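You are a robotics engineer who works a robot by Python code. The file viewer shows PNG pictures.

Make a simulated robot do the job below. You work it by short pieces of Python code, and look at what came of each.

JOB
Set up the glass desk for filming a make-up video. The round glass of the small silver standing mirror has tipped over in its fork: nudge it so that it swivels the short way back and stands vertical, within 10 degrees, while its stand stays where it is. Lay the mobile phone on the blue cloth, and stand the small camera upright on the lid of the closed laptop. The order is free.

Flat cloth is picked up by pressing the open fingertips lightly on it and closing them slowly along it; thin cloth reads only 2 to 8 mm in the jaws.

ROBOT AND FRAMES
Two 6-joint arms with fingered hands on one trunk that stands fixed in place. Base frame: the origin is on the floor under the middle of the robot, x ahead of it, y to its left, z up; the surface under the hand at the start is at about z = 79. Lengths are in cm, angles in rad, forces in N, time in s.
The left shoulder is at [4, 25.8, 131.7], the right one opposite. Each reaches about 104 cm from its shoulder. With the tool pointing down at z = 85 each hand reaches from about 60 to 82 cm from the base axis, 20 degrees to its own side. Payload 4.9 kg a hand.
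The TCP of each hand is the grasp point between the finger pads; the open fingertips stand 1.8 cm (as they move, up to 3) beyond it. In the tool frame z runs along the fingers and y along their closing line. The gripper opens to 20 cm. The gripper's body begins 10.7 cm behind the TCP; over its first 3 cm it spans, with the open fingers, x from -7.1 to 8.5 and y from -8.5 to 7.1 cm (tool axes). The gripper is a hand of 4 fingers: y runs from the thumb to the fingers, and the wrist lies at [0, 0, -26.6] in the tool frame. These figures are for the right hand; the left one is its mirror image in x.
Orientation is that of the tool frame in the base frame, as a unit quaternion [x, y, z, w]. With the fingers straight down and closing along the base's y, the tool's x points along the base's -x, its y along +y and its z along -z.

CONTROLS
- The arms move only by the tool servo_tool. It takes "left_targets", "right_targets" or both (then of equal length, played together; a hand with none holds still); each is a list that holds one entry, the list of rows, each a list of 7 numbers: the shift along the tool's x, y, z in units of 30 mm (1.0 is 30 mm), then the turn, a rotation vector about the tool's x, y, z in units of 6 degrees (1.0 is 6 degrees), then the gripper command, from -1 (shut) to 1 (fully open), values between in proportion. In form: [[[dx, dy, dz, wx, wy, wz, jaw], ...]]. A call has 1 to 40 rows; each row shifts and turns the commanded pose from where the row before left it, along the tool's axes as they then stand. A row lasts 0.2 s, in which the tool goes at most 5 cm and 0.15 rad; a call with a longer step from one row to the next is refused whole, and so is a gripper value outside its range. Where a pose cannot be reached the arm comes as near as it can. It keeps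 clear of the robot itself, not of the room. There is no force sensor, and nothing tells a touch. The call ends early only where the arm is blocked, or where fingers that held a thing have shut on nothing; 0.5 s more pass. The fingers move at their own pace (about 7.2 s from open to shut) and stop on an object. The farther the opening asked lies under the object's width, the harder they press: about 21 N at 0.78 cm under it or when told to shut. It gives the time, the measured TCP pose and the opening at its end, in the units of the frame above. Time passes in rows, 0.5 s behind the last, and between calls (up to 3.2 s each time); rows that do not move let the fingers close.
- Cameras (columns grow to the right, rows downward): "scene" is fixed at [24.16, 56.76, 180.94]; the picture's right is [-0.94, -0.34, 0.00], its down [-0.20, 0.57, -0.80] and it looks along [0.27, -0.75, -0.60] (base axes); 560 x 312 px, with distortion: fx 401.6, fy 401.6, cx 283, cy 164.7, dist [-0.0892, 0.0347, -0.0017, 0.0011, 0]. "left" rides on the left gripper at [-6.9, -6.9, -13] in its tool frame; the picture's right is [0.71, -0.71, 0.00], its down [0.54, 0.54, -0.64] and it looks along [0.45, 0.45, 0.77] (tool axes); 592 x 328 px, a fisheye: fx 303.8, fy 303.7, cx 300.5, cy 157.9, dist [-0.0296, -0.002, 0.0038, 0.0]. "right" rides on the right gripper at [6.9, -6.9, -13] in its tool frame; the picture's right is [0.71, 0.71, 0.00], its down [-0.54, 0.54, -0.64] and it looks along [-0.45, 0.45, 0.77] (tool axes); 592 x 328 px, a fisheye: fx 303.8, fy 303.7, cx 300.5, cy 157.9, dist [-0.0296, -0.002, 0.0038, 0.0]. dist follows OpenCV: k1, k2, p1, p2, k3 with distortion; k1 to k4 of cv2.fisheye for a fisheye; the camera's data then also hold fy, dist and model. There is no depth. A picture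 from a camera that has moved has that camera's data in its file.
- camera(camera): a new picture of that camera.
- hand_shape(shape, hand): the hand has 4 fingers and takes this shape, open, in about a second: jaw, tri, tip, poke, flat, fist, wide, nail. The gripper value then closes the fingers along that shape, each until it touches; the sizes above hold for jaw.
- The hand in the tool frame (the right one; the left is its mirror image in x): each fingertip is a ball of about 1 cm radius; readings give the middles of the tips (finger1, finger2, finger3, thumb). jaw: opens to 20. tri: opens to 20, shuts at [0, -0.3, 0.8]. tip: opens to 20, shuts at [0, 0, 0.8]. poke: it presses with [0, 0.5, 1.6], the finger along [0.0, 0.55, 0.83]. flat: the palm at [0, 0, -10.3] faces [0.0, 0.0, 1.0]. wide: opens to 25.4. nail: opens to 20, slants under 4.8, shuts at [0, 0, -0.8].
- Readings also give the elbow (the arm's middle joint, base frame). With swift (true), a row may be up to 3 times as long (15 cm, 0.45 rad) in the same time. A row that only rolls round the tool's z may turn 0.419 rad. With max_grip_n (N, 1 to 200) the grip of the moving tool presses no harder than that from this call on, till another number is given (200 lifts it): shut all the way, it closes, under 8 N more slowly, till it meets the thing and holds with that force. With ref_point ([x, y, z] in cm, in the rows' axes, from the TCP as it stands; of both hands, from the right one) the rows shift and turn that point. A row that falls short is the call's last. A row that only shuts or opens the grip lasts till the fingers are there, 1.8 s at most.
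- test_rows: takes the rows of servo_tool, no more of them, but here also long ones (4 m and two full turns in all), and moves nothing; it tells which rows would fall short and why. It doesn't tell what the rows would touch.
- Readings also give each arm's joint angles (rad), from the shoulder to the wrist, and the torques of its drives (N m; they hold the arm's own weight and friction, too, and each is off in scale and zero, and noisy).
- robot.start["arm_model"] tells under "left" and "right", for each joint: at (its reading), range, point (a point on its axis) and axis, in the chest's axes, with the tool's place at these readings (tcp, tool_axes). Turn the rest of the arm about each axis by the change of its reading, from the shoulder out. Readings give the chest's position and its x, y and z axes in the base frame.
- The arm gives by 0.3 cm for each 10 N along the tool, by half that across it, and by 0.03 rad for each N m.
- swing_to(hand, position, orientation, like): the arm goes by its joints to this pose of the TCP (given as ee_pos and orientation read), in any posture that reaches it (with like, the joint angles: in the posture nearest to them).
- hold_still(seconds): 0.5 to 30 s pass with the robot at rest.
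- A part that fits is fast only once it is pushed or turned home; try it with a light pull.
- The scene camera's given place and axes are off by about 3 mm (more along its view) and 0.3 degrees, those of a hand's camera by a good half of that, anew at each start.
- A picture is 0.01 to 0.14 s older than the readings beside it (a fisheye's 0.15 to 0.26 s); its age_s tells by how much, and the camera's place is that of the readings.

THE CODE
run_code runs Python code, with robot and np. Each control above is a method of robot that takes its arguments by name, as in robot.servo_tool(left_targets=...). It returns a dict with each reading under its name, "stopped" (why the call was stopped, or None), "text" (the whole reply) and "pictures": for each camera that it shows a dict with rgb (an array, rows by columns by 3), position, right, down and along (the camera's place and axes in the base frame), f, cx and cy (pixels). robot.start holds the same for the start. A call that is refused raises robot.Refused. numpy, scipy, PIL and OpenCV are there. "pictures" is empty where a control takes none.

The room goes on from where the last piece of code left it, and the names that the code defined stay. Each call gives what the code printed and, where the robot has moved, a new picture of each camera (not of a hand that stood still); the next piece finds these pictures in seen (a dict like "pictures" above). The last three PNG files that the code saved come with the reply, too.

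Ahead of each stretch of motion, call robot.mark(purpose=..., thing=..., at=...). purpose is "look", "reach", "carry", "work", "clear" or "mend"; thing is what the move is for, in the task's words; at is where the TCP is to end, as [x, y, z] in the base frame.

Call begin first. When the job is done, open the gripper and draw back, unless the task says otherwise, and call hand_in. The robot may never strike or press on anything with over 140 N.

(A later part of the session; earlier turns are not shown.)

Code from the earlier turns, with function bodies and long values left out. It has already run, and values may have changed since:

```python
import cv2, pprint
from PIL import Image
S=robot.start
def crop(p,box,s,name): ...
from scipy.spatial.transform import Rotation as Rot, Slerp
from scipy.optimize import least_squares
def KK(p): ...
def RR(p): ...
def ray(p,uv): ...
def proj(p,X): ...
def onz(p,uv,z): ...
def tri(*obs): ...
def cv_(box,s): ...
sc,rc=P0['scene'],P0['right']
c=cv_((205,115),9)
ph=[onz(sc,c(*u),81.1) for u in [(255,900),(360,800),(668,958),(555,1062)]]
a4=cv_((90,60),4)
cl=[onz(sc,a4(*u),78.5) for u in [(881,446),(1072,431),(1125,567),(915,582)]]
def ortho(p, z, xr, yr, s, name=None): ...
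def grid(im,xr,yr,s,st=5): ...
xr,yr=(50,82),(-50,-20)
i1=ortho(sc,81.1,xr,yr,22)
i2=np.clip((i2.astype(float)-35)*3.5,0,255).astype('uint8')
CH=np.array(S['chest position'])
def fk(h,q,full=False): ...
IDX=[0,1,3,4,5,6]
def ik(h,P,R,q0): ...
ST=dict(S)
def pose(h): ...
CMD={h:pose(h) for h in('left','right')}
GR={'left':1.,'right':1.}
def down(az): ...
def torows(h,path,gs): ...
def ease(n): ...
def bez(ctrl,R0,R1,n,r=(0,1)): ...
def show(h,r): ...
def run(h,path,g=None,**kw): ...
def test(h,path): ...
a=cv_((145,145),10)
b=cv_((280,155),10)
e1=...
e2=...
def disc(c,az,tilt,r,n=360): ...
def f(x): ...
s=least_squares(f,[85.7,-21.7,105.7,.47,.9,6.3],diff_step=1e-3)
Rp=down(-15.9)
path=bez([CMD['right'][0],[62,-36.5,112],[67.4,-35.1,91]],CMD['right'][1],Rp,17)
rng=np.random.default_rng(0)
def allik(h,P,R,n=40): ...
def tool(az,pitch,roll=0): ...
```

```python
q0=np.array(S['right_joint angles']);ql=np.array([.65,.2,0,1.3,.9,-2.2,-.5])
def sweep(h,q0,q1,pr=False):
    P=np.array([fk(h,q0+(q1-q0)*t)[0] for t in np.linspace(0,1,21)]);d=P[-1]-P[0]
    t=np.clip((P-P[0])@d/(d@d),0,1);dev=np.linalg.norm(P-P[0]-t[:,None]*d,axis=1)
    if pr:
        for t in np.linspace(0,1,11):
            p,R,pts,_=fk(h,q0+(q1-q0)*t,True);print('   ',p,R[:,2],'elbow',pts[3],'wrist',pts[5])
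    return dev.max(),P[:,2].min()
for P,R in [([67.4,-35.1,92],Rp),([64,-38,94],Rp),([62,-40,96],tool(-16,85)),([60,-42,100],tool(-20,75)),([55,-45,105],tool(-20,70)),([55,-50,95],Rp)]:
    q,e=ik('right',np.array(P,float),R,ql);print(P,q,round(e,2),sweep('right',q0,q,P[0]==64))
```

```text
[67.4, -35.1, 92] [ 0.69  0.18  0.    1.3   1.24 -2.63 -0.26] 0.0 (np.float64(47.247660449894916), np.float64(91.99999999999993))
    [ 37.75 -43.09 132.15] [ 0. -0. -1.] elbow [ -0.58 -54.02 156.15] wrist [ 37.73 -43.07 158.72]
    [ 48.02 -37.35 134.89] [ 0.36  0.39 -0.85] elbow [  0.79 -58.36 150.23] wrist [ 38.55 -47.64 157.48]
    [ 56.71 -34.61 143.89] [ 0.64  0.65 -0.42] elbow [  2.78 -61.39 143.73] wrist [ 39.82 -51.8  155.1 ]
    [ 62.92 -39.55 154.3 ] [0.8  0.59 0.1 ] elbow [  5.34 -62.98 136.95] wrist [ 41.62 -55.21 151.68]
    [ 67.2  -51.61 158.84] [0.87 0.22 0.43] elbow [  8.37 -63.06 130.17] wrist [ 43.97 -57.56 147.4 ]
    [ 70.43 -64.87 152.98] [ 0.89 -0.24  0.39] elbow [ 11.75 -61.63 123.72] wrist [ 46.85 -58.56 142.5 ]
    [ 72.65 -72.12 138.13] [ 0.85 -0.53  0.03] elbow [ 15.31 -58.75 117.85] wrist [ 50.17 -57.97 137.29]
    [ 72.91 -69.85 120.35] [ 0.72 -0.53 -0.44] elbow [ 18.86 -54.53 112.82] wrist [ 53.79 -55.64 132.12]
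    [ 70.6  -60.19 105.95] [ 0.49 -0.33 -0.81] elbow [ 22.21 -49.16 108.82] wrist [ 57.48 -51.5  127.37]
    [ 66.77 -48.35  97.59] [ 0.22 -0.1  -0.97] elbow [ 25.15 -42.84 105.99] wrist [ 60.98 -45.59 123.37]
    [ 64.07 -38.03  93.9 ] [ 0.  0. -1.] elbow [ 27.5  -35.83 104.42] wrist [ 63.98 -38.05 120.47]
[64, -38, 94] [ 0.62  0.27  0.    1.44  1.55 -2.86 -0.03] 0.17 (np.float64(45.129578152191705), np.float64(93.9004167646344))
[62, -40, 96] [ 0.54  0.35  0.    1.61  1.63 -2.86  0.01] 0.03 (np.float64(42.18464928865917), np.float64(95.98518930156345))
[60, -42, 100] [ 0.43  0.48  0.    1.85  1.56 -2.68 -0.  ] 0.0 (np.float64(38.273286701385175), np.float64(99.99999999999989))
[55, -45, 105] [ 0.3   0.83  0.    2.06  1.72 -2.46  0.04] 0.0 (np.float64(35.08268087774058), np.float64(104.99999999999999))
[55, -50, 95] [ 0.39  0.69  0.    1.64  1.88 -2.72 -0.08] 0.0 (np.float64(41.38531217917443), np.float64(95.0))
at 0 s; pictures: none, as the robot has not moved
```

```python
from scipy.optimize import minimize
PH=np.array([67.0,-35.6,90.5]);qh,e=ik('right',PH,Rp,ql);print(qh,e)
TIPS=np.array([[11,0,.8],[0,11,.8],[-11,0,.8],[0,-11,.8]])
def seg(qa,qb,n=9):
    F=[fk('right',qa+(qb-qa)*t) for t in np.linspace(0,1,n)];P=np.array([f[0] for f in F]);d=P[-1]-P[0]
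    t=np.clip((P-P[0])@d/(d@d),0,1);dev=np.linalg.norm(P-P[0]-t[:,None]*d,axis=1).max()
    T=np.array([f[0]+TIPS@f[1].T for f in F])
    return np.linalg.norm(np.diff(T,axis=0),axis=2).mean(1).sum(),dev,T.reshape(-1,3)
def cost(x):
    q=np.zeros(7);q[IDX]=x;l1,d1,T1=seg(q0,q);l2,d2,T2=seg(q,qh);T=np.r_[T1,T2]
    c=l1+l2+10*max(0,d1-16)+10*max(0,d2-16)+10*max(0,89-T[:,2].min())
    for o,r in[((85.6,-21.7,105.8),17),((66.5,-79,100),16),((105,-55,110),22),((31,-90,105),20)]:
        c+=10*max(0,r-np.linalg.norm(T-o,axis=1).min())
    return c
for x0 in([-.3,1.6,1.9,0,0,.5],[0,1.2,1.9,.7,-1,0]):
    s=minimize(cost,x0,method='Nelder-Mead',options=dict(maxfev=700,initial_simplex=np.r_[[x0],x0+.3*np.eye(6)]));qv=np.zeros(7);qv[IDX]=s.x;print(s.fun,qv)
    print(sweep('right',q0,qv,True));print(sweep('right',qv,qh,True))
```

```text
[ 0.66  0.19  0.    1.3   1.2  -2.57 -0.31] 3.684602791033355e-14
110.97500658940379 [-0.09  0.95  0.    2.45  0.77 -0.74  0.48]
    [ 37.75 -43.09 132.15] [ 0. -0. -1.] elbow [ -0.58 -54.02 156.15] wrist [ 37.73 -43.07 158.72]
    [ 41.   -36.29 128.49] [ 0.07  0.27 -0.96] elbow [  1.51 -57.03 152.5 ] wrist [ 39.07 -43.6  153.96]
    [ 43.52 -29.   127.37] [ 0.13  0.55 -0.82] elbow [  3.37 -59.5  148.37] wrist [ 39.98 -43.6  149.28]
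    [ 45.71 -22.67 128.67] [ 0.2   0.77 -0.61] elbow [  4.95 -61.36 143.85] wrist [ 40.46 -43.14 144.78]
    [ 48.04 -18.46 131.49] [ 0.28  0.9  -0.34] elbow [  6.18 -62.59 139.02] wrist [ 40.51 -42.27 140.55]
    [ 50.8  -16.83 134.41] [ 0.4   0.91 -0.09] elbow [  7.03 -63.16 134.  ] wrist [ 40.18 -41.08 136.67]
    [ 53.88 -17.46 135.93] [0.54 0.83 0.1 ] elbow [  7.47 -63.07 128.91] wrist [ 39.51 -39.64 133.2 ]
    [ 56.82 -19.37 135.06] [0.69 0.7  0.18] elbow [  7.5  -62.32 123.84] wrist [ 38.54 -38.03 130.18]
    [ 58.9  -21.31 131.54] [0.81 0.57 0.15] elbow [  7.12 -60.92 118.92] wrist [ 37.34 -36.32 127.64]
    [ 59.42 -22.16 125.97] [0.88 0.47 0.01] elbow [  6.35 -58.89 114.25] wrist [ 35.94 -34.59 125.57]
    [ 57.91 -21.32 119.48] [ 0.88  0.44 -0.17] elbow [  5.24 -56.27 109.95] wrist [ 34.42 -32.91 123.96]
(np.float64(16.158431710864715), np.float64(119.48428617898337))
    [ 57.91 -21.32 119.48] [ 0.88  0.44 -0.17] elbow [  5.24 -56.27 109.95] wrist [ 34.42 -32.91 123.96]
    [ 62.4  -27.47 116.28] [ 0.92  0.29 -0.27] elbow [  6.84 -54.53 107.86] wrist [ 38.01 -35.12 123.53]
    [ 65.57 -32.94 112.7 ] [ 0.91  0.16 -0.39] elbow [  8.76 -52.63 106.04] wrist [ 41.44 -37.19 122.99]
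    [ 67.59 -37.34 108.84] [ 0.86  0.06 -0.51] elbow [ 10.95 -50.58 104.53] wrist [ 44.76 -38.99 122.32]
    [ 68.7  -40.43 104.86] [ 0.78 -0.   -0.63] elbow [ 13.36 -48.38 103.38] wrist [ 48.01 -40.39 121.53]
    [ 69.11 -42.13 101.01] [ 0.67 -0.03 -0.74] elbow [ 15.93 -46.06 102.61] wrist [ 51.23 -41.29 120.64]
    [ 69.03 -42.52  97.52] [ 0.55 -0.04 -0.84] elbow [ 18.61 -43.61 102.24] wrist [ 54.45 -41.59 119.7 ]
    [ 68.64 -41.79  94.61] [ 0.41 -0.02 -0.91] elbow [ 21.32 -41.06 102.29] wrist [ 57.67 -41.21 118.8 ]
    [ 68.08 -40.2   92.44] [ 0.27 -0.   -0.96] elbow [ 24.01 -38.43 102.76] wrist [ 60.87 -40.1  118.01]
    [ 67.49 -38.05  91.07] [ 0.13  0.01 -0.99] elbow [ 26.61 -35.72 103.64] wrist [ 64.   -38.23 117.41]
    [ 67.  -35.6  90.5] [-0. -0. -1.] elbow [ 29.06 -32.96 104.92] wrist [ 67.   -35.6  117.07]
(np.float64(11.606193736108414), np.float64(90.50000000000003))
109.54122475384513 [-0.16  0.71  0.    2.67  0.67 -1.11 -0.54]
    [ 37.75 -43.09 132.15] [ 0. -0. -1.] elbow [ -0.58 -54.02 156.15] wrist [ 37.73 -43.07 158.72]
    [ 41.33 -35.7  127.41] [ 0.08  0.28 -0.96] elbow [  1.86 -57.51 151.8 ] wrist [ 39.11 -43.2  152.8 ]
    [ 43.76 -27.39 125.73] [ 0.15  0.57 -0.81] elbow [  3.97 -60.23 146.8 ] wrist [ 39.77 -42.57 147.17]
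    [ 45.55 -20.11 127.09] [ 0.22  0.8  -0.56] elbow [  5.65 -62.1  141.3 ] wrist [ 39.73 -41.32 142.  ]
    [ 47.35 -15.38 130.36] [ 0.31  0.91 -0.27] elbow [  6.82 -63.07 135.47] wrist [ 39.07 -39.61 137.45]
    [ 49.54 -13.73 133.74] [0.44 0.9  0.  ] elbow [  7.45 -63.12 129.47] wrist [ 37.87 -37.6  133.61]
    [ 52.01 -14.65 135.48] [0.59 0.78 0.19] elbow [  7.5  -62.25 123.51] wrist [ 36.24 -35.45 130.54]
    [ 54.18 -16.86 134.54] [0.75 0.62 0.24] elbow [  6.98 -60.47 117.75] wrist [ 34.28 -33.3  128.23]
    [ 55.24 -18.92 130.92] [0.87 0.47 0.16] elbow [  5.94 -57.85 112.38] wrist [ 32.11 -31.29 126.65]
    [ 54.53 -19.78 125.54] [ 0.93  0.37 -0.01] elbow [  4.45 -54.43 107.57] wrist [ 29.8  -29.51 125.74]
    [ 51.81 -19.09 119.76] [ 0.92  0.34 -0.21] elbow [  2.6  -50.31 103.45] wrist [ 27.44 -28.06 125.39]
(np.float64(16.097042332350263), np.float64(119.76061108592208))
    [ 51.81 -19.09 119.76] [ 0.92  0.34 -0.21] elbow [  2.6  -50.31 103.45] wrist [ 27.44 -28.06 125.39]
    [ 56.59 -24.29 115.62] [ 0.92  0.21 -0.33] elbow [  4.84 -48.8  102.2 ] wrist [ 32.13 -29.88 124.37]
    [ 60.24 -29.01 111.52] [ 0.89  0.1  -0.45] elbow [  7.28 -47.23 101.22] wrist [ 36.64 -31.77 123.42]
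    [ 62.89 -32.96 107.51] [ 0.83  0.02 -0.56] elbow [  9.89 -45.6  100.53] wrist [ 40.97 -33.58 122.5 ]
    [ 64.73 -35.96 103.67] [ 0.74 -0.03 -0.67] elbow [ 12.61 -43.92 100.15] wrist [ 45.13 -35.2  121.6 ]
    [ 65.91 -37.94 100.14] [ 0.63 -0.05 -0.77] elbow [ 15.41 -42.19 100.1 ] wrist [ 49.14 -36.52 120.69]
    [ 66.61 -38.92  97.02] [ 0.51 -0.06 -0.86] elbow [ 18.25 -40.41 100.38] wrist [ 53.   -37.42 119.8 ]
    [ 66.96 -39.01  94.45] [ 0.38 -0.04 -0.92] elbow [ 21.08 -38.6  101.02] wrist [ 56.74 -37.83 118.95]
    [ 67.08 -38.36  92.49] [ 0.25 -0.03 -0.97] elbow [ 23.86 -36.74 101.99] wrist [ 60.33 -37.69 118.18]
    [ 67.06 -37.16  91.17] [ 0.12 -0.01 -0.99] elbow [ 26.53 -34.86 103.3 ] wrist [ 63.77 -36.95 117.54]
    [ 67.  -35.6  90.5] [-0. -0. -1.] elbow [ 29.06 -32.96 104.92] wrist [ 67.   -35.6  117.07]
(np.float64(7.262529232028885), np.float64(90.5))
at 0 s; pictures: none, as the robot has not moved
```

```python
p0,R0=fk('right',q0)
def cost2(x):
    q=np.zeros(7);q[IDX]=x;p,R,pts,ax=fk('right',q,True);l1=np.linalg.norm((p+TIPS@R.T)-(p0+TIPS@R0.T),axis=1).mean();l2,d2,T=seg(q,qh)
    J=np.linalg.det([np.cross(ax[i],pts[5]-pts[i]) for i in(0,1,3)])/J0
    c=l1+l2+10*max(0,d2-17)+10*max(0,89-T[:,2].min())+200*max(0,.2-q[5])+200*max(0,.25-J)+200*max(0,-1.1-q[0])+200*max(0,q[3]-2.4)+200*max(0,q[1]-2.5)
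    for o,r in[((85.6,-21.7,105.8),17),((66.5,-79,100),16),((105,-55,110),22),((31,-90,105),20)]:
        c+=10*max(0,r-np.linalg.norm(T-o,axis=1).min())
    return c
_,_,pts,ax=fk('right',q0,True);J0=np.linalg.det([np.cross(ax[i],pts[5]-pts[i]) for i in(0,1,3)])
for x0 in([-.6,1.9,2.1,0,.3,.5],[-.8,2,2.2,.7,.3,0],[-.8,2,2.2,-.7,.3,1.5]):
    s=minimize(cost2,x0,method='Nelder-Mead',options=dict(maxfev=900,initial_simplex=np.r_[[x0],x0+.3*np.eye(6)]));qv=np.zeros(7);qv[IDX]=s.x;print(s.fun,qv)
    print(sweep('right',qv,qh,True))
```

```text
84.6539379542925 [-0.15  1.93  0.    2.33  3.06  0.2  -1.5 ]
    [ 59.82 -23.72 122.5 ] [ 0.8   0.52 -0.31] elbow [  9.21 -60.86 144.21] wrist [ 38.68 -37.48 130.83]
    [ 60.63 -24.26 126.92] [ 0.74  0.64 -0.19] elbow [  7.74 -62.58 138.38] wrist [ 40.94 -41.34 132.03]
    [ 60.91 -26.11 128.24] [ 0.68  0.72 -0.16] elbow [  7.25 -63.21 132.22] wrist [ 42.87 -45.18 132.37]
    [ 61.6  -28.79 126.56] [ 0.64  0.75 -0.2 ] elbow [  7.8  -62.71 126.05] wrist [ 44.72 -48.63 131.75]
    [ 63.03 -31.84 122.44] [ 0.61  0.73 -0.29] elbow [  9.33 -61.1  120.2 ] wrist [ 46.73 -51.33 130.19]
    [ 64.93 -34.8  116.56] [ 0.6   0.68 -0.42] elbow [ 11.74 -58.43 114.97] wrist [ 49.12 -52.92 127.85]
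    [ 66.78 -37.15 109.7 ] [ 0.56  0.6  -0.58] elbow [ 14.84 -54.78 110.6 ] wrist [ 52.02 -53.06 125.04]
    [ 68.02 -38.46 102.7 ] [ 0.47  0.49 -0.73] elbow [ 18.41 -50.26 107.32] wrist [ 55.46 -51.5  122.14]
    [ 68.37 -38.51  96.51] [ 0.34  0.36 -0.87] elbow [ 22.17 -45.01 105.24] wrist [ 59.3  -48.08 119.58]
    [ 67.89 -37.44  92.16] [ 0.17  0.2  -0.96] elbow [ 25.82 -39.19 104.45] wrist [ 63.28 -42.76 117.78]
    [ 67.  -35.6  90.5] [-0. -0. -1.] elbow [ 29.06 -32.96 104.92] wrist [ 67.   -35.6  117.07]
(np.float64(8.972757568752616), np.float64(90.50000000000003))
80.96006457126644 [-0.09  1.84  0.    2.24  2.73  0.2  -1.77]
    [ 63.81 -27.99 128.47] [ 0.87  0.48 -0.15] elbow [  8.18 -61.86 141.43] wrist [ 40.81 -40.68 132.46]
    [ 64.02 -29.02 130.09] [ 0.81  0.58 -0.11] elbow [  7.33 -63.   135.68] wrist [ 42.53 -44.36 133.05]
    [ 64.35 -30.97 129.2 ] [ 0.76  0.63 -0.14] elbow [  7.38 -63.14 129.78] wrist [ 44.11 -47.81 132.79]
    [ 65.17 -33.46 126.05] [ 0.73  0.65 -0.21] elbow [  8.33 -62.27 124.01] wrist [ 45.77 -50.73 131.65]
    [ 66.43 -36.06 121.11] [ 0.7   0.63 -0.32] elbow [ 10.12 -60.4  118.62] wrist [ 47.7  -52.82 129.73]
    [ 67.8  -38.31 114.92] [ 0.67  0.58 -0.46] elbow [ 12.63 -57.6  113.86] wrist [ 50.05 -53.78 127.23]
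    [ 68.88 -39.78 108.13] [ 0.6   0.51 -0.61] elbow [ 15.69 -53.94 109.94] wrist [ 52.89 -53.37 124.43]
    [ 69.32 -40.16 101.49] [ 0.49  0.42 -0.76] elbow [ 19.11 -49.52 107.01] wrist [ 56.2  -51.41 121.66]
    [ 69.02 -39.42  95.82] [ 0.35  0.32 -0.88] elbow [ 22.65 -44.45 105.18] wrist [ 59.83 -47.79 119.3 ]
    [ 68.1  -37.78  91.93] [ 0.17  0.18 -0.97] elbow [ 26.05 -38.88 104.49] wrist [ 63.55 -42.49 117.68]
    [ 67.  -35.6  90.5] [-0. -0. -1.] elbow [ 29.06 -32.96 104.92] wrist [ 67.   -35.6  117.07]
(np.float64(8.222474577742634), np.float64(90.50000000000003))
85.43365115148146 [-0.13  1.82  0.    2.2   2.59  0.2  -3.55]
    [ 64.75 -29.56 127.26] [ 0.87  0.46 -0.14] elbow [  8.39 -62.08 140.43] wrist [ 41.54 -41.92 131.06]
    [ 65.02 -30.9  128.1 ] [ 0.82  0.55 -0.13] elbow [  7.4  -63.08 134.77] wrist [ 43.11 -45.51 131.56]
    [ 65.43 -33.01 126.7 ] [ 0.79  0.59 -0.17] elbow [  7.34 -63.09 128.98] wrist [ 44.56 -48.81 131.23]
    [ 66.2  -35.52 123.33] [ 0.76  0.6  -0.25] elbow [  8.21 -62.12 123.3 ] wrist [ 46.1  -51.54 130.07]
    [ 67.25 -38.01 118.41] [ 0.73  0.58 -0.37] elbow [  9.94 -60.2  118.01] wrist [ 47.94 -53.41 128.19]
    [ 68.31 -40.01 112.44] [ 0.68  0.53 -0.5 ] elbow [ 12.42 -57.37 113.36] wrist [ 50.22 -54.16 125.8 ]
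    [ 69.05 -41.12 106.03] [ 0.6   0.47 -0.65] elbow [ 15.49 -53.71 109.53] wrist [ 53.01 -53.56 123.18]
    [ 69.24 -41.1   99.91] [ 0.49  0.39 -0.78] elbow [ 18.93 -49.31 106.7 ] wrist [ 56.27 -51.45 120.66]
    [ 68.81 -39.98  94.82] [ 0.34  0.29 -0.9 ] elbow [ 22.51 -44.3  104.98] wrist [ 59.87 -47.74 118.6 ]
    [ 67.94 -38.02  91.49] [ 0.16  0.17 -0.97] elbow [ 25.97 -38.8  104.39] wrist [ 63.56 -42.43 117.32]
    [ 67.  -35.6  90.5] [-0. -0. -1.] elbow [ 29.06 -32.96 104.92] wrist [ 67.   -35.6  117.07]
(np.float64(8.538462567715696), np.float64(90.5))
at 0 s; pictures: none, as the robot has not moved
```

```python
def track(h,path,q):
    out=[]
    for p,R in path:
        q,e=ik(h,p,R,q);out.append(np.r_[q,e])
    return np.array(out)
res=[]
for lim in(-1.2,0.):
    x0=[-.4,1.85,2.2,lim-.1,.25,1.]
    s=minimize(lambda x:cost2(x)+200*max(0,x[3]-lim),x0,method='Nelder-Mead',options=dict(maxfev=1200,initial_simplex=np.r_[[x0],x0+.3*np.eye(6)]));qv=np.zeros(7);qv[IDX]=s.x;print(s.fun,qv)
    print(sweep('right',qv,qh,True));pv,Rv=fk('right',qv)
    path=bez([CMD['right'][0],pv],CMD['right'][1],Rv,14);print(track('right',path,q0)[::2]);test('right',path);res.append((qv,path))
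```

```text
306.6815341059471 [ 0.04  1.65  0.    1.07 -1.46  0.88  2.95]
    [ 60.87 -90.4  121.93] [ 0.77 -0.2  -0.6 ] elbow [  7.14 -63.1  134.84] wrist [ 40.29 -85.13 137.89]
    [ 65.97 -89.54 123.46] [ 0.93 -0.19 -0.31] elbow [  7.5  -63.12 129.63] wrist [ 41.21 -84.4  131.62]
    [ 68.23 -90.65 124.76] [ 0.95 -0.31 -0.04] elbow [  8.51 -62.36 124.54] wrist [ 42.98 -82.44 125.83]
    [ 68.21 -92.85 123.29] [ 0.86 -0.51  0.1 ] elbow [ 10.12 -60.82 119.76] wrist [ 45.48 -79.32 120.76]
    [ 67.2  -94.02 117.85] [ 0.7  -0.71  0.05] elbow [ 12.26 -58.54 115.43] wrist [ 48.55 -75.13 116.62]
    [ 66.45 -91.86 109.19] [ 0.54 -0.82 -0.17] elbow [ 14.83 -55.57 111.71] wrist [ 52.   -70.   113.58]
    [ 66.53 -85.06  99.66] [ 0.41 -0.79 -0.46] elbow [ 17.69 -51.97 108.69] wrist [ 55.6  -64.08 111.75]
    [ 67.13 -74.    91.98] [ 0.3  -0.62 -0.72] elbow [ 20.7  -47.81 106.47] wrist [ 59.13 -57.5  111.21]
    [ 67.57 -60.55  87.94] [ 0.2  -0.38 -0.9 ] elbow [ 23.71 -43.19 105.09] wrist [ 62.36 -50.45 111.95]
    [ 67.41 -47.16  87.79] [ 0.09 -0.15 -0.98] elbow [ 26.55 -38.21 104.58] wrist [ 65.05 -43.09 113.94]
    [ 67.  -35.6  90.5] [-0. -0. -1.] elbow [ 29.06 -32.96 104.92] wrist [ 67.   -35.6  117.07]
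(np.float64(18.183251026210375), np.float64(87.4189541096165))
[[ 0.32  2.25  0.    2.02 -1.45  1.93  1.76  0.  ]
 [ 0.46  1.88  0.    1.94 -1.87  2.2   1.83  0.  ]
 [ 0.58  1.57  0.    1.72 -2.31  2.4   1.83  2.39]
 [ 0.51  1.57  0.    1.47 -2.15  2.06  2.1   3.82]
 [ 0.41  1.57  0.    1.26 -1.95  1.68  2.38  3.65]
 [ 0.27  1.57  0.    1.12 -1.74  1.25  2.7   1.94]
 [ 0.18  1.57  0.    1.08 -1.64  0.99  2.93  0.15]]
right hand would fall short: row 4, 5, 6, 7, 8, 9, 10, 11, 12, 13, 14 (row 4: the arm can't take that pose from this posture; short by 2.3 cm and 0.087 rad; another posture of the arm reaches the last pose)
right fingertips at the last pose, as now bent (base frame): [[66.4, -81.5, 124.9], [66.1, -96.3, 129.4], [56.4, -99.5, 117.9], [56.7, -84.7, 113.4]]
242.88425032683557 [-0.47  1.16  0.    2.53  0.    0.2   1.33]
    [ 43.16 -10.16 120.05] [0.55 0.82 0.14] elbow [  0.12 -60.05 116.95] wrist [ 28.59 -32.07 116.33]
    [ 53.74 -18.54 117.54] [0.79 0.61 0.06] elbow [  0.7  -58.44 113.59] wrist [ 32.73 -34.72 115.87]
    [ 61.51 -27.98 114.59] [ 0.94  0.35 -0.04] elbow [  2.05 -56.53 110.37] wrist [ 36.65 -37.32 115.56]
    [ 66.42 -36.84 110.72] [ 0.98  0.11 -0.17] elbow [  4.11 -54.34 107.45] wrist [ 40.39 -39.65 115.29]
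    [ 68.93 -43.73 105.94] [ 0.94 -0.08 -0.34] elbow [  6.81 -51.87 104.99] wrist [ 44.05 -41.55 115.01]
    [ 69.73 -47.79 100.72] [ 0.83 -0.19 -0.53] elbow [ 10.05 -49.17 103.11] wrist [ 47.71 -42.82 114.73]
    [ 69.51 -48.83  95.83] [ 0.68 -0.21 -0.7 ] elbow [ 13.68 -46.25 101.92] wrist [ 51.45 -43.32 114.53]
    [ 68.79 -47.27  92.03] [ 0.51 -0.16 -0.85] elbow [ 17.57 -43.14 101.48] wrist [ 55.3  -42.92 114.51]
    [ 67.94 -43.93  89.84] [ 0.33 -0.09 -0.94] elbow [ 21.54 -39.86 101.83] wrist [ 59.25 -41.52 114.83]
    [ 67.25 -39.79  89.39] [ 0.15 -0.03 -0.99] elbow [ 25.43 -36.46 102.99] wrist [ 63.2  -39.08 115.65]
    [ 67.  -35.6  90.5] [-0. -0. -1.] elbow [ 29.06 -32.96 104.92] wrist [ 67.   -35.6  117.07]
(np.float64(16.981671523499944), np.float64(89.39434038155791))
[[ 0.32  2.28  0.    2.03 -1.4   1.9   1.76  0.  ]
 [ 0.39  2.08  0.    2.07 -1.39  1.87  1.92  0.  ]
 [ 0.56  1.57  0.    2.14 -1.61  1.96  2.24  1.83]
 [ 0.41  1.57  0.    2.21 -1.33  1.47  2.49  5.4 ]
 [ 0.14  1.57  0.    2.32 -1.07  0.85  2.58  7.58]
 [-0.35  1.57  0.    2.47  0.56  0.26  0.99  4.76]
 [-0.51  1.43  0.    2.51  0.84  0.36  0.51  0.48]]
right hand would fall short: row 5, 6, 7, 8, 9, 10, 11, 12, 13, 14 (row 5: the arm can't take that pose from this posture; short by 3.2 cm and 0.175 rad; no clear posture reaches the last pose from here; it does with the tool turned by [-0.087, 0.017, 0.244] rad about the base axes)
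right fingertips at the last pose, as now bent (base frame): [[34.9, -4.6, 124.9], [46.7, -13.3, 129.7], [51.9, -14.3, 115.3], [40.1, -5.6, 110.3]]
at 0 s; pictures: scene
```

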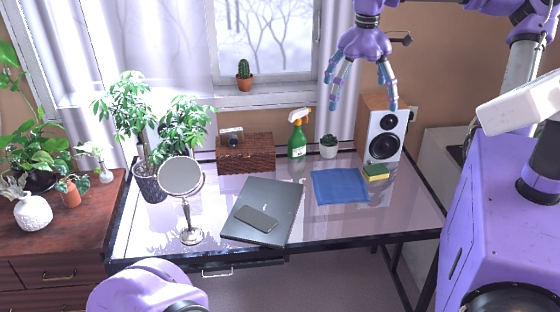

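```python
res=[]
for x in([-.2,1.85,2.24,1.5,.25,-.4],[-.15,1.85,2.24,2.0,.25,-.9],[-.1,1.85,2.24,2.4,.25,-1.4],[-.4,1.9,2.3,1.,.3,0.1]):
    qv=np.zeros(7);qv[IDX]=x;pv,Rv=fk('right',qv);print(x,pv,Rv[:,2],sweep('right',qv,qh),cost2(x))
    path=bez([CMD['right'][0],pv],CMD['right'][1],Rv,15);print(track('right',path,q0)[2::2]);res.append((qv,path))
```

```text
[-0.2, 1.85, 2.24, 1.5, 0.25, -0.4] [ 60.72 -23.43 125.65] [ 0.76  0.64 -0.11] (np.float64(21.09547665665071), np.float64(90.45037971467366)) 141.38449315108835
[[ 0.35  2.19  0.    2.05 -1.37  1.78  1.85  0.  ]
 [ 0.45  1.9   0.    2.12 -1.5   1.67  2.04  0.  ]
 [ 0.52  1.57  0.    2.16 -1.72  1.63  2.19  1.31]
 [ 0.38  1.57  0.    2.19 -1.62  1.19  2.33  2.79]
 [ 0.18  1.57  0.    2.23 -1.55  0.66  2.45  2.82]
 [-0.03  1.57  0.    2.25 -1.46  0.19  2.48  0.71]
 [ 0.03  1.29  0.    2.24 -1.7   0.36  2.45  0.  ]]
[-0.15, 1.85, 2.24, 2.0, 0.25, -0.9] [ 62.63 -25.68 128.18] [ 0.83  0.56 -0.09] (np.float64(15.468641837744732), np.float64(90.5)) 90.09041850359156
[[ 0.35  2.2   0.    2.05 -1.37  1.77  1.86  0.  ]
 [ 0.45  1.94  0.    2.11 -1.49  1.64  2.05  0.  ]
 [ 0.55  1.57  0.    2.16 -1.77  1.64  2.2   1.12]
 [ 0.42  1.57  0.    2.19 -1.7   1.2   2.38  2.6 ]
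 [ 0.22  1.57  0.    2.23 -1.73  0.68  2.6   2.7 ]
 [ 0.03  1.56  0.    2.25 -2.02  0.24  3.    0.68]
 [ 0.08  1.29  0.    2.24 -2.04  0.38  2.76  0.  ]]
[-0.1, 1.85, 2.24, 2.4, 0.25, -1.4] [ 63.71 -27.39 130.  ] [ 0.87  0.49 -0.09] (np.float64(11.271248207393123), np.float64(90.5)) 83.8873596373777
[[ 0.36  2.21  0.    2.05 -1.38  1.76  1.85  0.  ]
 [ 0.45  1.98  0.    2.11 -1.47  1.61  2.04  0.  ]
 [ 0.57  1.57  0.    2.17 -1.83  1.66  2.18  0.81]
 [ 0.45  1.57  0.    2.21 -1.79  1.23  2.37  2.24]
 [ 0.26  1.57  0.    2.24 -1.87  0.74  2.62  2.4 ]
 [ 0.09  1.53  0.    2.25 -2.21  0.35  3.    0.6 ]
 [ 0.13  1.29  0.    2.24 -2.23  0.45  2.79  0.  ]]
[-0.4, 1.9, 2.3, 1.0, 0.3, 0.1] [ 53.4  -18.02 114.89] [ 0.58  0.77 -0.27] (np.float64(24.86959107483292), np.float64(89.90751164175686)) 202.26962153940227
[[ 0.35  2.17  0.    2.07 -1.39  1.8   1.86  0.  ]
 [ 0.47  1.76  0.    2.16 -1.62  1.83  2.05  0.  ]
 [ 0.43  1.57  0.    2.21 -1.67  1.65  2.2   1.84]
 [ 0.25  1.57  0.    2.25 -1.54  1.21  2.32  3.16]
 [ 0.01  1.57  0.    2.29 -1.4   0.71  2.34  2.91]
 [-0.21  1.57  0.    2.31 -1.04  0.29  2.05  0.63]
 [-0.16  1.24  0.    2.3  -1.49  0.51  2.19  0.  ]]
at 0 s; pictures: none, as the robot has not moved
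```

```python
def wpath(pa,Ra,pb,Rb,n):
    return [(w+26.6*R[:,2],R) for w,R in bez([pa-26.6*Ra[:,2],pb-26.6*Rb[:,2]],Ra,Rb,n)]
res=[]
for x in([-.2,1.9,2.2,1.5,.3,-.9],[-.15,1.9,2.2,1.8,.3,-1.2],[-.15,1.9,2.2,1.2,.3,-.6],[-.15,1.9,2.2,-.3,-.3,1.0],[-.15,1.9,2.2,0.,-.4,.7]):
    qv=np.zeros(7);qv[IDX]=x;pv,Rv=fk('right',qv);print(x,pv,Rv[:,2],sweep('right',qv,qh),sweep('right',q0,qv),seg(q0,qv)[0]+seg(qv,qh)[0])
    path=wpath(*CMD['right'],pv,Rv,16);print(track('right',path,q0)[3::3]);res.append((qv,path))
```

```text
[-0.2, 1.9, 2.2, 1.5, 0.3, -0.9] [ 62.35 -25.07 127.05] [ 0.78  0.62 -0.1 ] (np.float64(22.066418125491715), np.float64(90.4028146554567)) (np.float64(18.535120272349584), np.float64(127.0545080405971)) 130.2222873555752
[[ 0.29  2.16  0.    2.09 -1.38  1.55  1.92  0.  ]
 [ 0.24  1.91  0.    2.17 -1.5   1.13  2.11  0.  ]
 [ 0.16  1.66  0.    2.21 -1.7   0.77  2.2   0.  ]
 [ 0.11  1.34  0.    2.21 -1.82  0.53  2.08  0.  ]
 [ 0.08  1.24  0.    2.2  -1.73  0.42  1.92  0.  ]]
[-0.15, 1.9, 2.2, 1.8, 0.3, -1.2] [ 63.72 -26.71 130.03] [ 0.83  0.56 -0.06] (np.float64(18.530637941015986), np.float64(90.5)) (np.float64(21.131393304206807), np.float64(130.026920100872)) 131.4562252360745
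[[ 0.29  2.17  0.    2.09 -1.38  1.54  1.93  0.  ]
 [ 0.23  1.96  0.    2.16 -1.49  1.08  2.13  0.  ]
 [ 0.14  1.78  0.    2.2  -1.68  0.65  2.3   0.  ]
 [-0.03  1.77  0.    2.21 -2.3   0.1   3.    0.19]
 [-0.01  1.58  0.    2.21 -2.47  0.08  3.    0.79]]
[-0.15, 1.9, 2.2, 1.2, 0.3, -0.6] [ 61.22 -23.63 129.36] [ 0.73  0.67 -0.08] (np.float64(26.317706355143347), np.float64(90.5)) (np.float64(15.373942324029018), np.float64(129.35837025412204)) 133.4014973673511
[[ 0.29  2.17  0.    2.09 -1.35  1.55  1.91  0.  ]
 [ 0.23  1.96  0.    2.16 -1.41  1.09  2.06  0.  ]
 [ 0.14  1.78  0.    2.2  -1.48  0.66  2.11  0.  ]
 [-0.05  1.83  0.    2.21 -0.19  0.09  0.94  0.  ]
 [-0.15  1.9   0.    2.2   1.2   0.3  -0.6   0.  ]]
[-0.15, 1.9, 2.2, -0.3, -0.3, 1.0] [ 65.82 -31.3  127.02] [ 0.91  0.39 -0.17] (np.float64(41.493785147405056), np.float64(90.5)) (np.float64(7.487401041462723), np.float64(125.77045138223747)) 152.60796635446903
[[ 0.29  2.17  0.    2.09 -1.44  1.58  1.91  0.  ]
 [ 0.23  1.96  0.    2.16 -1.64  1.17  2.11  0.  ]
 [ 0.14  1.78  0.    2.2  -1.94  0.81  2.3   0.  ]
 [-0.05  1.81  0.    2.21 -2.58  0.32  3.    0.04]
 [-0.04  1.64  0.    2.21 -2.77  0.29  3.    0.75]]
[-0.15, 1.9, 2.2, 0.0, -0.4, 0.7] [ 66.7  -34.2  126.19] [ 0.94  0.28 -0.2 ] (np.float64(37.98111430005517), np.float64(90.5)) (np.float64(10.779364640515908), np.float64(126.18811279977616)) 147.68061934596358
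[[ 0.29  2.17  0.    2.09 -1.47  1.59  1.91  0.  ]
 [ 0.23  1.96  0.    2.16 -1.71  1.22  2.12  0.  ]
 [ 0.14  1.78  0.    2.2  -2.05  0.88  2.32  0.  ]
 [-0.05  1.83  0.    2.21 -2.67  0.44  2.98  0.  ]
 [-0.05  1.66  0.    2.21 -2.86  0.41  2.98  0.71]]
at 0 s; pictures: none, as the robot has not moved
```

```python
qv=np.array([-0.03,0.93,0,2.36,0.8,-0.8,0.2]);print(sweep('right',q0,qv),sweep('right',qv,qh),cost(qv[IDX]))
assert sweep('right',q0,qv)[0]<19 and np.linalg.norm(np.r_[seg(qv,qh,30)[2],seg(q0,qv,30)[2]]-[85.6,-21.7,105.8],axis=1).min()>15
pv,Rv=fk('right',qv)
def swing(h,p,R,like):
    r=robot.swing_to(hand=h,position=[float(v) for v in p],orientation=[float(v) for v in Rot.from_matrix(R).as_quat()],like=[float(v) for v in like])
    ST.update(r);CMD[h]=(np.array(p,float),Rot.from_matrix(R).as_matrix()) if not r['stopped'] else pose(h);show(h,r);return r
robot.mark(purpose='reach',thing='mobile phone',at=[67.4,-35.1,82.1])
r=swing('right',pv,Rv,qv)
Pv=robot.camera(camera='right')['pictures']['right']
Image.fromarray(Pv['rgb']).save('a.png')
if not r['stopped']: r=swing('right',PH,Rp,qh)
```

```text
(np.float64(18.707899073243205), np.float64(118.55100416918324)) (np.float64(11.260580435395465), np.float64(90.5)) 137.46181505209225
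stopped None t 7.2
  ee_pos [61.69, -25.75, 118.53]
  orientation [0.284, 0.721, 0.427, 0.466]
  grip_width 20.0
  fingertips [[10.87, 0.02, 0.77], [-0.03, 10.86, 0.85], [-10.9, -0.01, 0.8], [0.04, -11.0, 0.78]]
  joint angles [-0.426, 2.203, 0.0, 2.363, 2.327, 0.817, -1.272]
  joint torques [14.29, 11.71, -1.25, -3.15, -0.53, 1.18, -0.13]
  elbow [16.31, -55.69, 150.61]
stopped None t 13.9
  ee_pos [63.03, -40.72, 91.28]
  orientation [0.163, 0.967, 0.093, 0.173]
  grip_width 20.0
  fingertips [[10.87, 0.02, 0.77], [-0.03, 10.86, 0.85], [-10.9, -0.01, 0.8], [0.04, -11.0, 0.78]]
  joint angles [-0.901, 2.58, 0.0, 1.733, 2.88, -0.183, -1.398]
  joint torques [23.93, 7.02, -1.07, -7.06, 0.15, 0.57, -0.15]
  elbow [30.76, -45.93, 148.78]
at 14 s; pictures: scene, right, a.png
```

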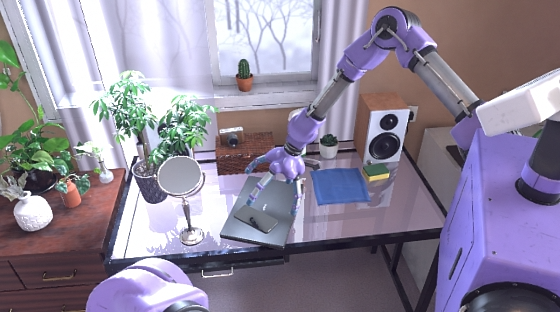

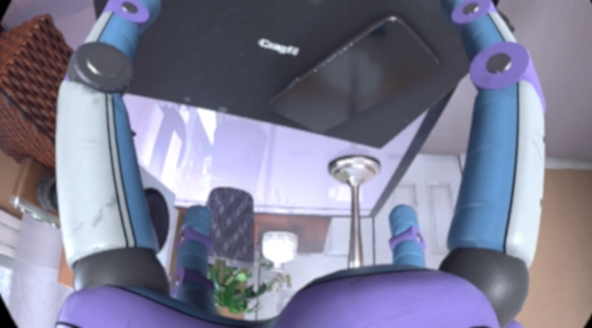

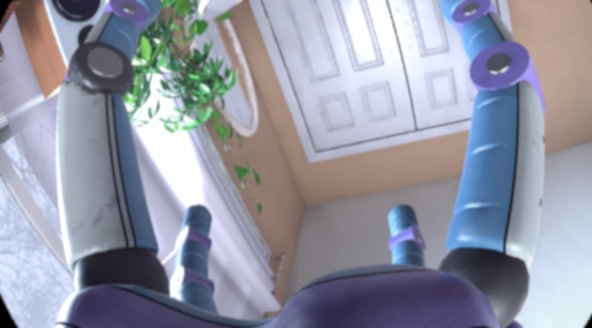

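```python
print(r['text']);P1=dict(seen)
CMD['right']=pose('right');q1=np.array(ST['right_joint angles']);print(fk('right',q1),pose('right'))
print(sweep('right',q1,qh,True))
import inspect
print(robot.swing_to.__doc__)
crop(P1['right'],(0,0,592,328),3,'a.png');crop(P1['scene'],(90,60,450,290),4,'b.png')
```

```text
time_s: 13.9
left_ee_pos: [44.34, 40.55, 120.12]
left_orientation: [0.0, 1.0, 0.0, 0.0]
left_grip_width: 19.98
left_shape: jaw
left_fingertips: [[-10.96, 0.0, 0.85], [-0.05, 11.05, 0.77], [10.92, -0.02, 0.8], [-0.06, -10.99, 0.86]]
left_joint angles: [-0.024, 2.395, 0.0, 2.054, -1.222, 1.419, -1.63]
left_joint torques: [12.42, 12.31, 0.19, -11.22, 0.1, -0.1, 0.05]
left_elbow: [7.93, 50.94, 159.17]
right_ee_pos: [63.03, -40.72, 91.28]
right_orientation: [0.163, 0.967, 0.093, 0.173]
right_grip_width: 20.0
right_shape: jaw
right_fingertips: [[10.87, 0.02, 0.77], [-0.03, 10.86, 0.85], [-10.9, -0.01, 0.8], [0.04, -11.0, 0.78]]
right_joint angles: [-0.901, 2.58, 0.0, 1.733, 2.88, -0.183, -1.398]
right_joint torques: [23.93, 7.02, -1.07, -7.06, 0.15, 0.57, -0.15]
right_elbow: [30.76, -45.93, 148.78]
chest position: [-0.02, -0.07, 131.83]
chest axes: [[1.0, 0.0, 0.0], [0.0, 1.0, 0.0], [0.0, 0.0, 1.0]]
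(array([ 63.07, -40.78,  91.48]), array([[-0.89,  0.28,  0.37],
       [ 0.35,  0.93,  0.12],
       [-0.3 ,  0.24, -0.92]])) (array([ 63.03, -40.72,  91.28]), array([[-0.89,  0.28,  0.36],
       [ 0.35,  0.93,  0.12],
       [-0.3 ,  0.24, -0.92]]))
    [ 63.07 -40.78  91.48] [ 0.37  0.12 -0.92] elbow [ 30.78 -45.77 148.87] wrist [ 53.35 -44.06 115.99]
    [ 62.5  -47.09  96.67] [ 0.37  0.17 -0.91] elbow [ 24.   -52.68 148.71] wrist [ 52.64 -51.63 120.93]
    [ 60.29 -53.04  99.57] [ 0.37  0.2  -0.91] elbow [ 17.2  -58.06 145.74] wrist [ 50.48 -58.31 123.69]
    [ 57.37 -57.95  99.86] [ 0.36  0.21 -0.91] elbow [ 11.46 -61.62 140.22] wrist [ 47.91 -63.57 124.05]
    [ 54.74 -61.16  97.8 ] [ 0.33  0.22 -0.92] elbow [  7.68 -63.15 132.85] wrist [ 45.96 -66.92 122.21]
    [ 53.22 -62.16  94.1 ] [ 0.29  0.22 -0.93] elbow [  6.41 -62.57 124.6 ] wrist [ 45.54 -67.98 118.86]
    [ 53.34 -60.7   89.85] [ 0.23  0.22 -0.95] elbow [  7.81 -59.9  116.59] wrist [ 47.15 -66.48 115.03]
    [ 55.22 -56.83  86.32] [ 0.17  0.21 -0.96] elbow [ 11.59 -55.29 109.9 ] wrist [ 50.83 -62.33 111.94]
    [ 58.56 -50.93  84.69] [ 0.09  0.18 -0.98] elbow [ 17.07 -49.02 105.43] wrist [ 56.08 -55.61 110.73]
    [ 62.76 -43.63  85.9 ] [ 0.03  0.11 -0.99] elbow [ 23.26 -41.43 103.72] wrist [ 61.91 -46.55 112.3 ]
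    [ 67.  -35.6  90.5] [-0. -0. -1.] elbow [ 29.06 -32.96 104.92] wrist [ 67.   -35.6  117.07]
(np.float64(23.68670226945473), np.float64(84.69130428385319))
None
at 14 s; pictures: a.png, b.png
```

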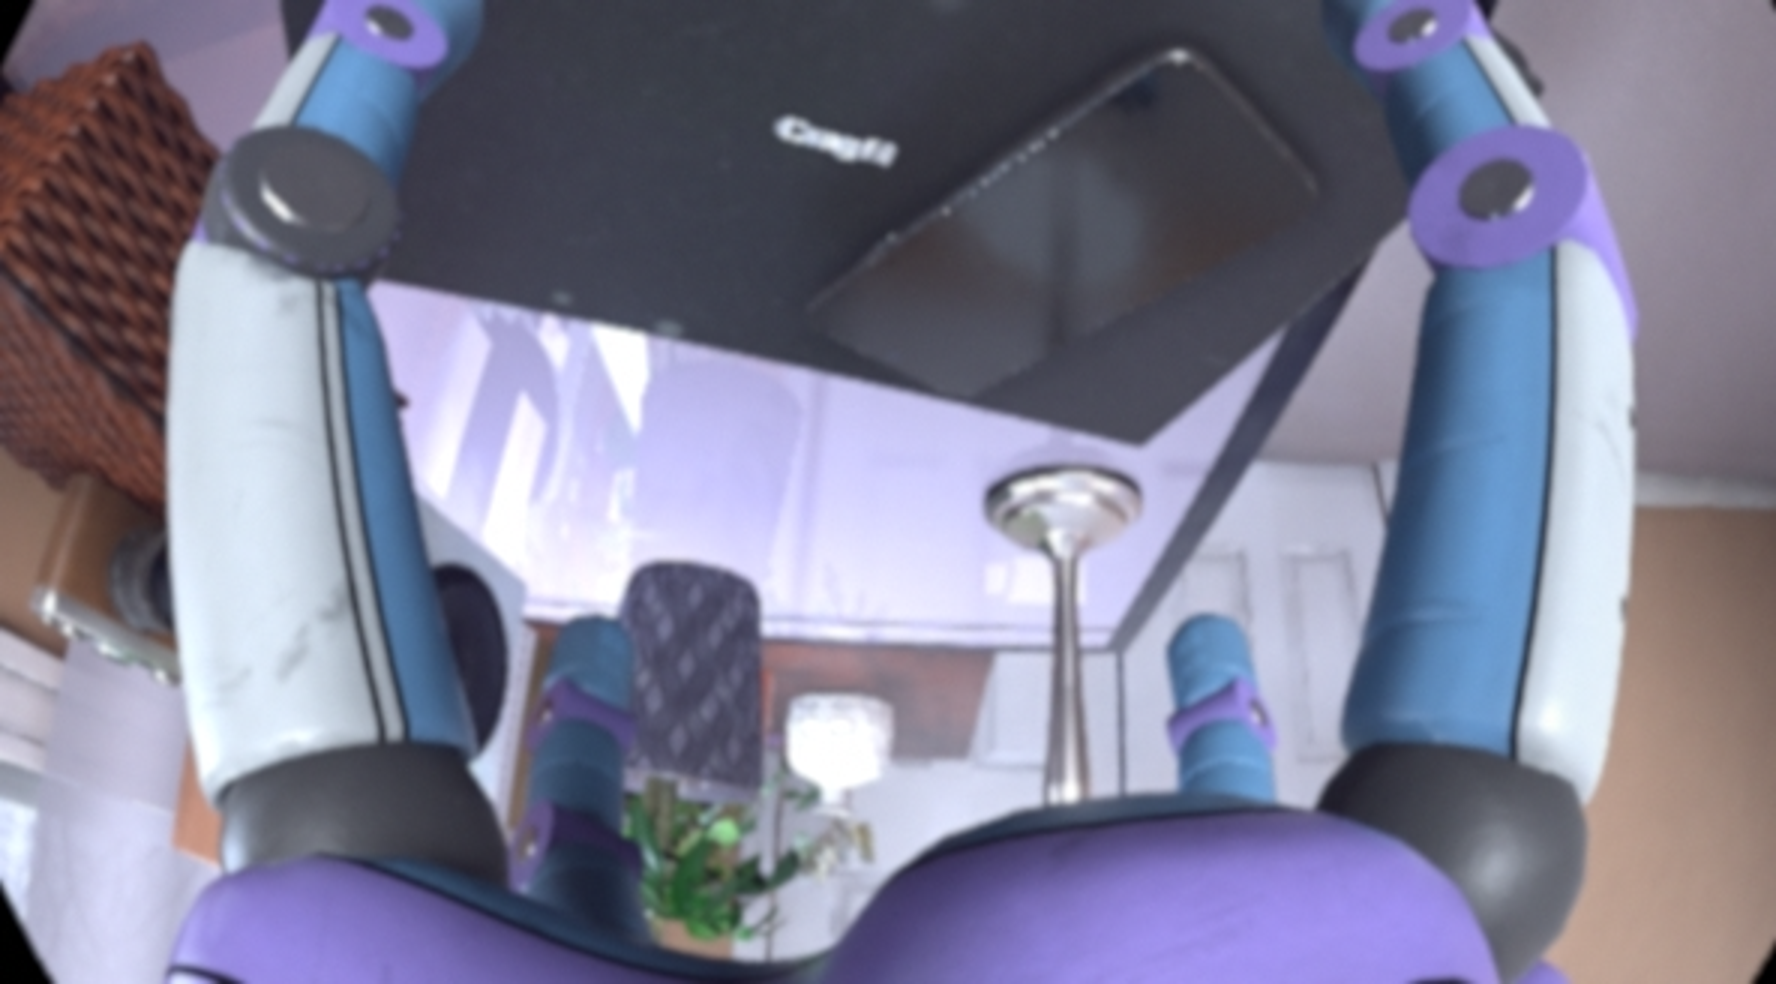

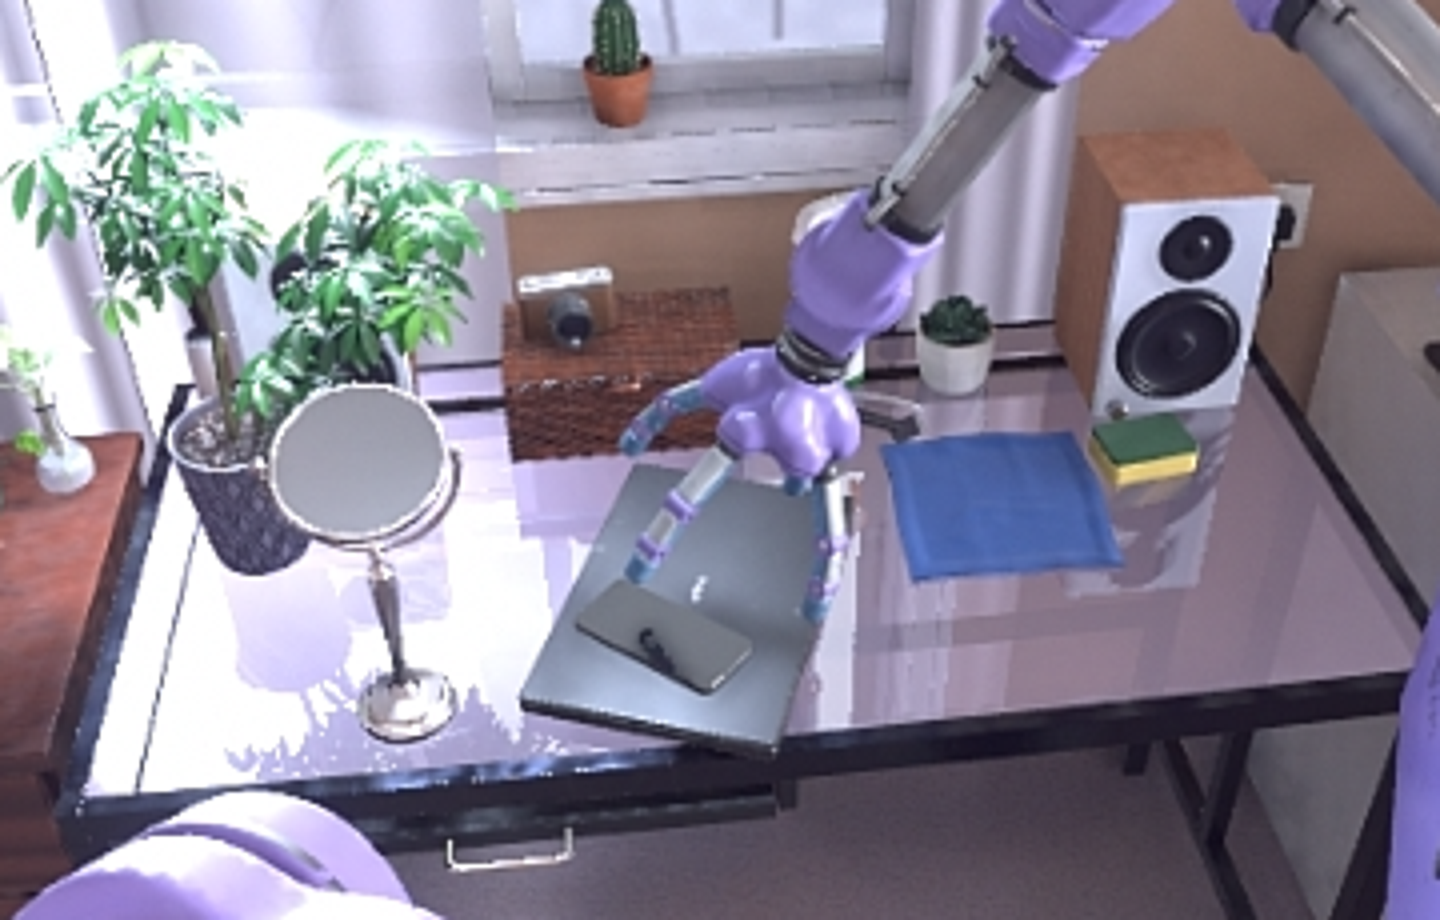

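```python
from scipy.interpolate import PchipInterpolator as PC
from scipy.optimize import brentq
SH=np.array([3.98,-25.89,131.83])
def wr(q): return fk('right',q,True)[2][5]
def rho_of(q2,lat):
    q4=brentq(lambda a:SH[1]-wr([0,q2,0,a,0,0,0])[1]-lat,.2,2.8);w=wr([0,q2,0,q4,0,0,0])-SH;return np.hypot(w[0],w[2])
def cyl(w): d=w-SH;return np.hypot(d[0],d[2]),np.degrees(np.arctan2(d[2],d[0])),-d[1]
PH=np.array([67.3,-35.2,88.5]);qh,e=ik('right',PH,Rp,ql)
pc,Rc=CMD['right'];w0=pc-26.6*Rc[:,2];w1=PH-26.6*Rp[:,2];print(cyl(w0),cyl(w1),[ (l,rho_of(np.pi/2,l)) for l in(15,18,22,26,30)])
def cross(over=.4,lat=24,th=(-11,-20),n=38):
    r0,t0,l0=cyl(w0);r1,t1,l1=cyl(w1);rb=rho_of(np.pi/2,lat)
    s=[0,.2,.33,.42,.5,.62,.76,1]
    rho=PC(s,[r0,rb+3,rb+.3,rb-over,rb+.1,rb+2.5,rb+10,r1])
    T=PC([0,.25,.62,1],[t0,th[0],th[1],t1]);L=PC([0,.27,.6,1],[l0,lat,lat,l1])
    sl=Slerp([0,1],Rot.from_matrix([Rc,Rp]));U=PC([0,.3,.75,1],[0,.2,.3,1]);out=[]
    tt=np.arange(1,n+1)/n;v=np.minimum(1,np.minimum(tt+.04,1.02-tt)/.14);ss=np.cumsum(v)/v.sum()
    for u in np.clip(ss,0,1):
        a=np.radians(T(u));w=SH+[rho(u)*np.cos(a),-L(u),rho(u)*np.sin(a)];R=sl(np.clip(U(u),0,1)).as_matrix();out.append((w+26.6*R[:,2],R))
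    return out
def dls(h,path,q,lam=2.,it=25):
    q=np.array(q,float);rg=np.array(S['arm_model'][h]['range']);out=[]
    for P,R in path:
        for k in range(it):
            p,r,pts,ax=fk(h,q,True);e=np.r_[P-p,30*Rot.from_matrix(R@r.T).as_rotvec()]
            J=np.array([np.r_[np.cross(ax[i],p-pts[i]),30*ax[i]] for i in range(7)]).T
            q=np.clip(q+J.T@np.linalg.solve(J@J.T+lam**2*np.eye(6),e),rg[:,0],rg[:,1])
        out.append(np.r_[q,np.linalg.norm(e),P])
    return np.array(out)
path=cross();print(dls('right',path,q1));t=test('right',path)
```

```text
(np.float64(51.87564449495968), np.float64(-17.966800470945536), np.float64(18.11336752526404)) (np.float64(65.49286449682897), np.float64(-14.800113640721097), np.float64(9.310000000000002)) [(15, np.float64(36.376089759663614)), (18, np.float64(38.2119901882583)), (22, np.float64(40.14152109856372)), (26, np.float64(41.55928390220711)), (30, np.float64(42.52078255522674))]
[[ -0.88   2.55   0.     1.75   2.75  -0.2   -1.29   0.    62.44 -41.19  92.01]
 [ -0.84   2.51   0.     1.78   2.6   -0.23  -1.15   0.    61.62 -41.84  92.96]
 [ -0.78   2.45   0.     1.8    2.44  -0.29  -1.02   0.    60.58 -42.67  94.08]
 [ -0.72   2.38   0.     1.83   2.31  -0.36  -0.9    0.    59.39 -43.61  95.24]
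 [ -0.67   2.31   0.     1.86   2.21  -0.44  -0.82   0.    58.25 -44.49  96.22]
 [ -0.61   2.23   0.     1.88   2.14  -0.52  -0.76   0.    57.17 -45.28  97.03]
 [ -0.56   2.16   0.     1.9    2.08  -0.6   -0.71   0.    56.17 -45.97  97.66]
 [ -0.5    2.08   0.     1.92   2.03  -0.69  -0.67   0.    55.26 -46.52  98.11]
 [ -0.46   2.01   0.     1.93   1.98  -0.77  -0.63   0.    54.4  -46.92  98.39]
 [ -0.41   1.93   0.     1.95   1.94  -0.86  -0.59   0.    53.59 -47.13  98.5 ]
 [ -0.37   1.86   0.     1.97   1.9   -0.94  -0.55   0.    52.86 -47.18  98.38]
 [ -0.33   1.77   0.     1.98   1.86  -1.03  -0.52   0.    52.24 -47.21  98.08]
 [ -0.28   1.68   0.     1.99   1.82  -1.13  -0.49   0.    51.72 -47.24  97.61]
 [ -0.23   1.57   0.     1.99   1.78  -1.24  -0.46   0.12  51.23 -47.26  97.04]
 [ -0.25   1.57   0.     2.     1.77  -1.23  -0.46   0.26  50.82 -47.27  96.39]
 [ -0.27   1.57   0.     2.     1.75  -1.21  -0.46   0.27  50.57 -47.29  95.66]
 [ -0.29   1.57   0.     1.99   1.74  -1.19  -0.47   0.16  50.47 -47.3   94.89]
 [ -0.29   1.54   0.     1.99   1.72  -1.2   -0.47   0.02  50.46 -47.31  94.12]
 [ -0.22   1.4    0.     1.98   1.68  -1.35  -0.45   0.    50.52 -47.33  93.4 ]
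 [ -0.18   1.31   0.     1.97   1.65  -1.43  -0.45   0.    50.75 -47.34  92.73]
 [ -0.14   1.22   0.     1.95   1.63  -1.52  -0.45   0.    51.15 -47.35  92.14]
 [ -0.09   1.14   0.     1.93   1.61  -1.59  -0.45   0.    51.71 -47.36  91.67]
 [ -0.04   1.06   0.     1.91   1.59  -1.68  -0.45   0.    52.5  -47.22  91.33]
 [  0.02   0.96   0.     1.87   1.56  -1.78  -0.45   0.    53.68 -46.88  90.88]
 [  0.09   0.86   0.     1.83   1.53  -1.87  -0.45   0.    55.15 -46.35  90.37]
 [  0.15   0.77   0.     1.79   1.48  -1.95  -0.46   0.    56.76 -45.65  89.84]
 [  0.21   0.68   0.     1.74   1.44  -2.01  -0.46   0.    58.35 -44.81  89.37]
 [  0.26   0.61   0.     1.7    1.39  -2.06  -0.47   0.    59.73 -43.86  88.96]
 [  0.31   0.54   0.     1.65   1.35  -2.12  -0.47   0.    60.94 -42.85  88.57]
 [  0.35   0.47   0.     1.61   1.31  -2.17  -0.46   0.    62.02 -41.79  88.21]
 [  0.4    0.41   0.     1.56   1.27  -2.23  -0.46   0.    63.01 -40.69  87.93]
 [  0.45   0.35   0.     1.5    1.24  -2.29  -0.44   0.    63.93 -39.54  87.76]
 [  0.5    0.3    0.     1.44   1.2   -2.35  -0.43   0.    64.83 -38.37  87.73]
 [  0.55   0.26   0.     1.39   1.17  -2.4   -0.42   0.    65.64 -37.29  87.84]
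 [  0.59   0.22   0.     1.34   1.15  -2.43  -0.4    0.    66.31 -36.43  88.04]
 [  0.62   0.2    0.     1.3    1.13  -2.46  -0.39   0.    66.82 -35.79  88.25]
 [  0.64   0.18   0.     1.27   1.12  -2.47  -0.39   0.    67.15 -35.38  88.42]
 [  0.65   0.18   0.     1.26   1.12  -2.48  -0.39   0.    67.3  -35.2   88.5 ]]
right hand would fall short: row 4, 5, 6, 7, 8, 9, 10, 11, 12, 14, 32, 33, 34, 35, 36, 37 (row 4: joint 5 at its end (1 is at the shoulder); short by 1.7 cm and 0.017 rad; no clear posture reaches the last pose from here; it does with the tool turned by [-0.052, -0.244, 0.052] rad about the base axes)
right fingertips at the last pose, as now bent (base frame): [[59.2, -27.9, 88.4], [71.2, -20.1, 82.6], [79.2, -33.2, 81.5], [67.3, -41.1, 87.3]]
at 14 s; pictures: scene
```

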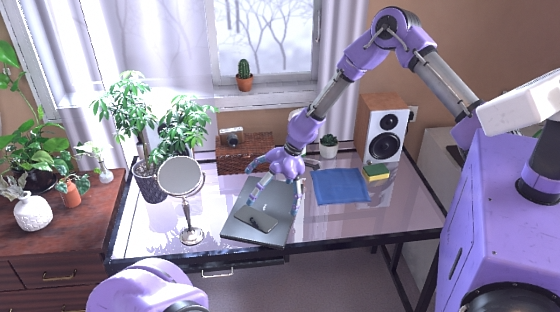

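```python
print(robot.test_rows(right_targets=[[[0,0,0,0,0,0,1]]])['text'])
CMD['right']=(np.array([67.0,-35.6,90.5]),Rp)
print(Rot.from_matrix(Rp.T@Rc).magnitude())
t=test('right',[(pc,Rc)]+path)
```

```text
every row is in reach
right fingertips at the last pose, as now bent (base frame): [[56.5, -32.6, 89.7], [70.0, -25.1, 89.7], [77.5, -38.6, 89.7], [64.0, -46.2, 89.7]]
0.3993106186162018
right hand would fall short: row 15, 16, 17, 18 (row 15: the arm can't take that pose from this posture; short by 0.7 cm and 0.0 rad; another posture of the arm reaches the last pose)
right fingertips at the last pose, as now bent (base frame): [[56.8, -32.2, 87.7], [70.3, -24.7, 87.7], [77.7, -38.2, 87.7], [64.3, -45.8, 87.7]]
at 14 s; pictures: scene
```

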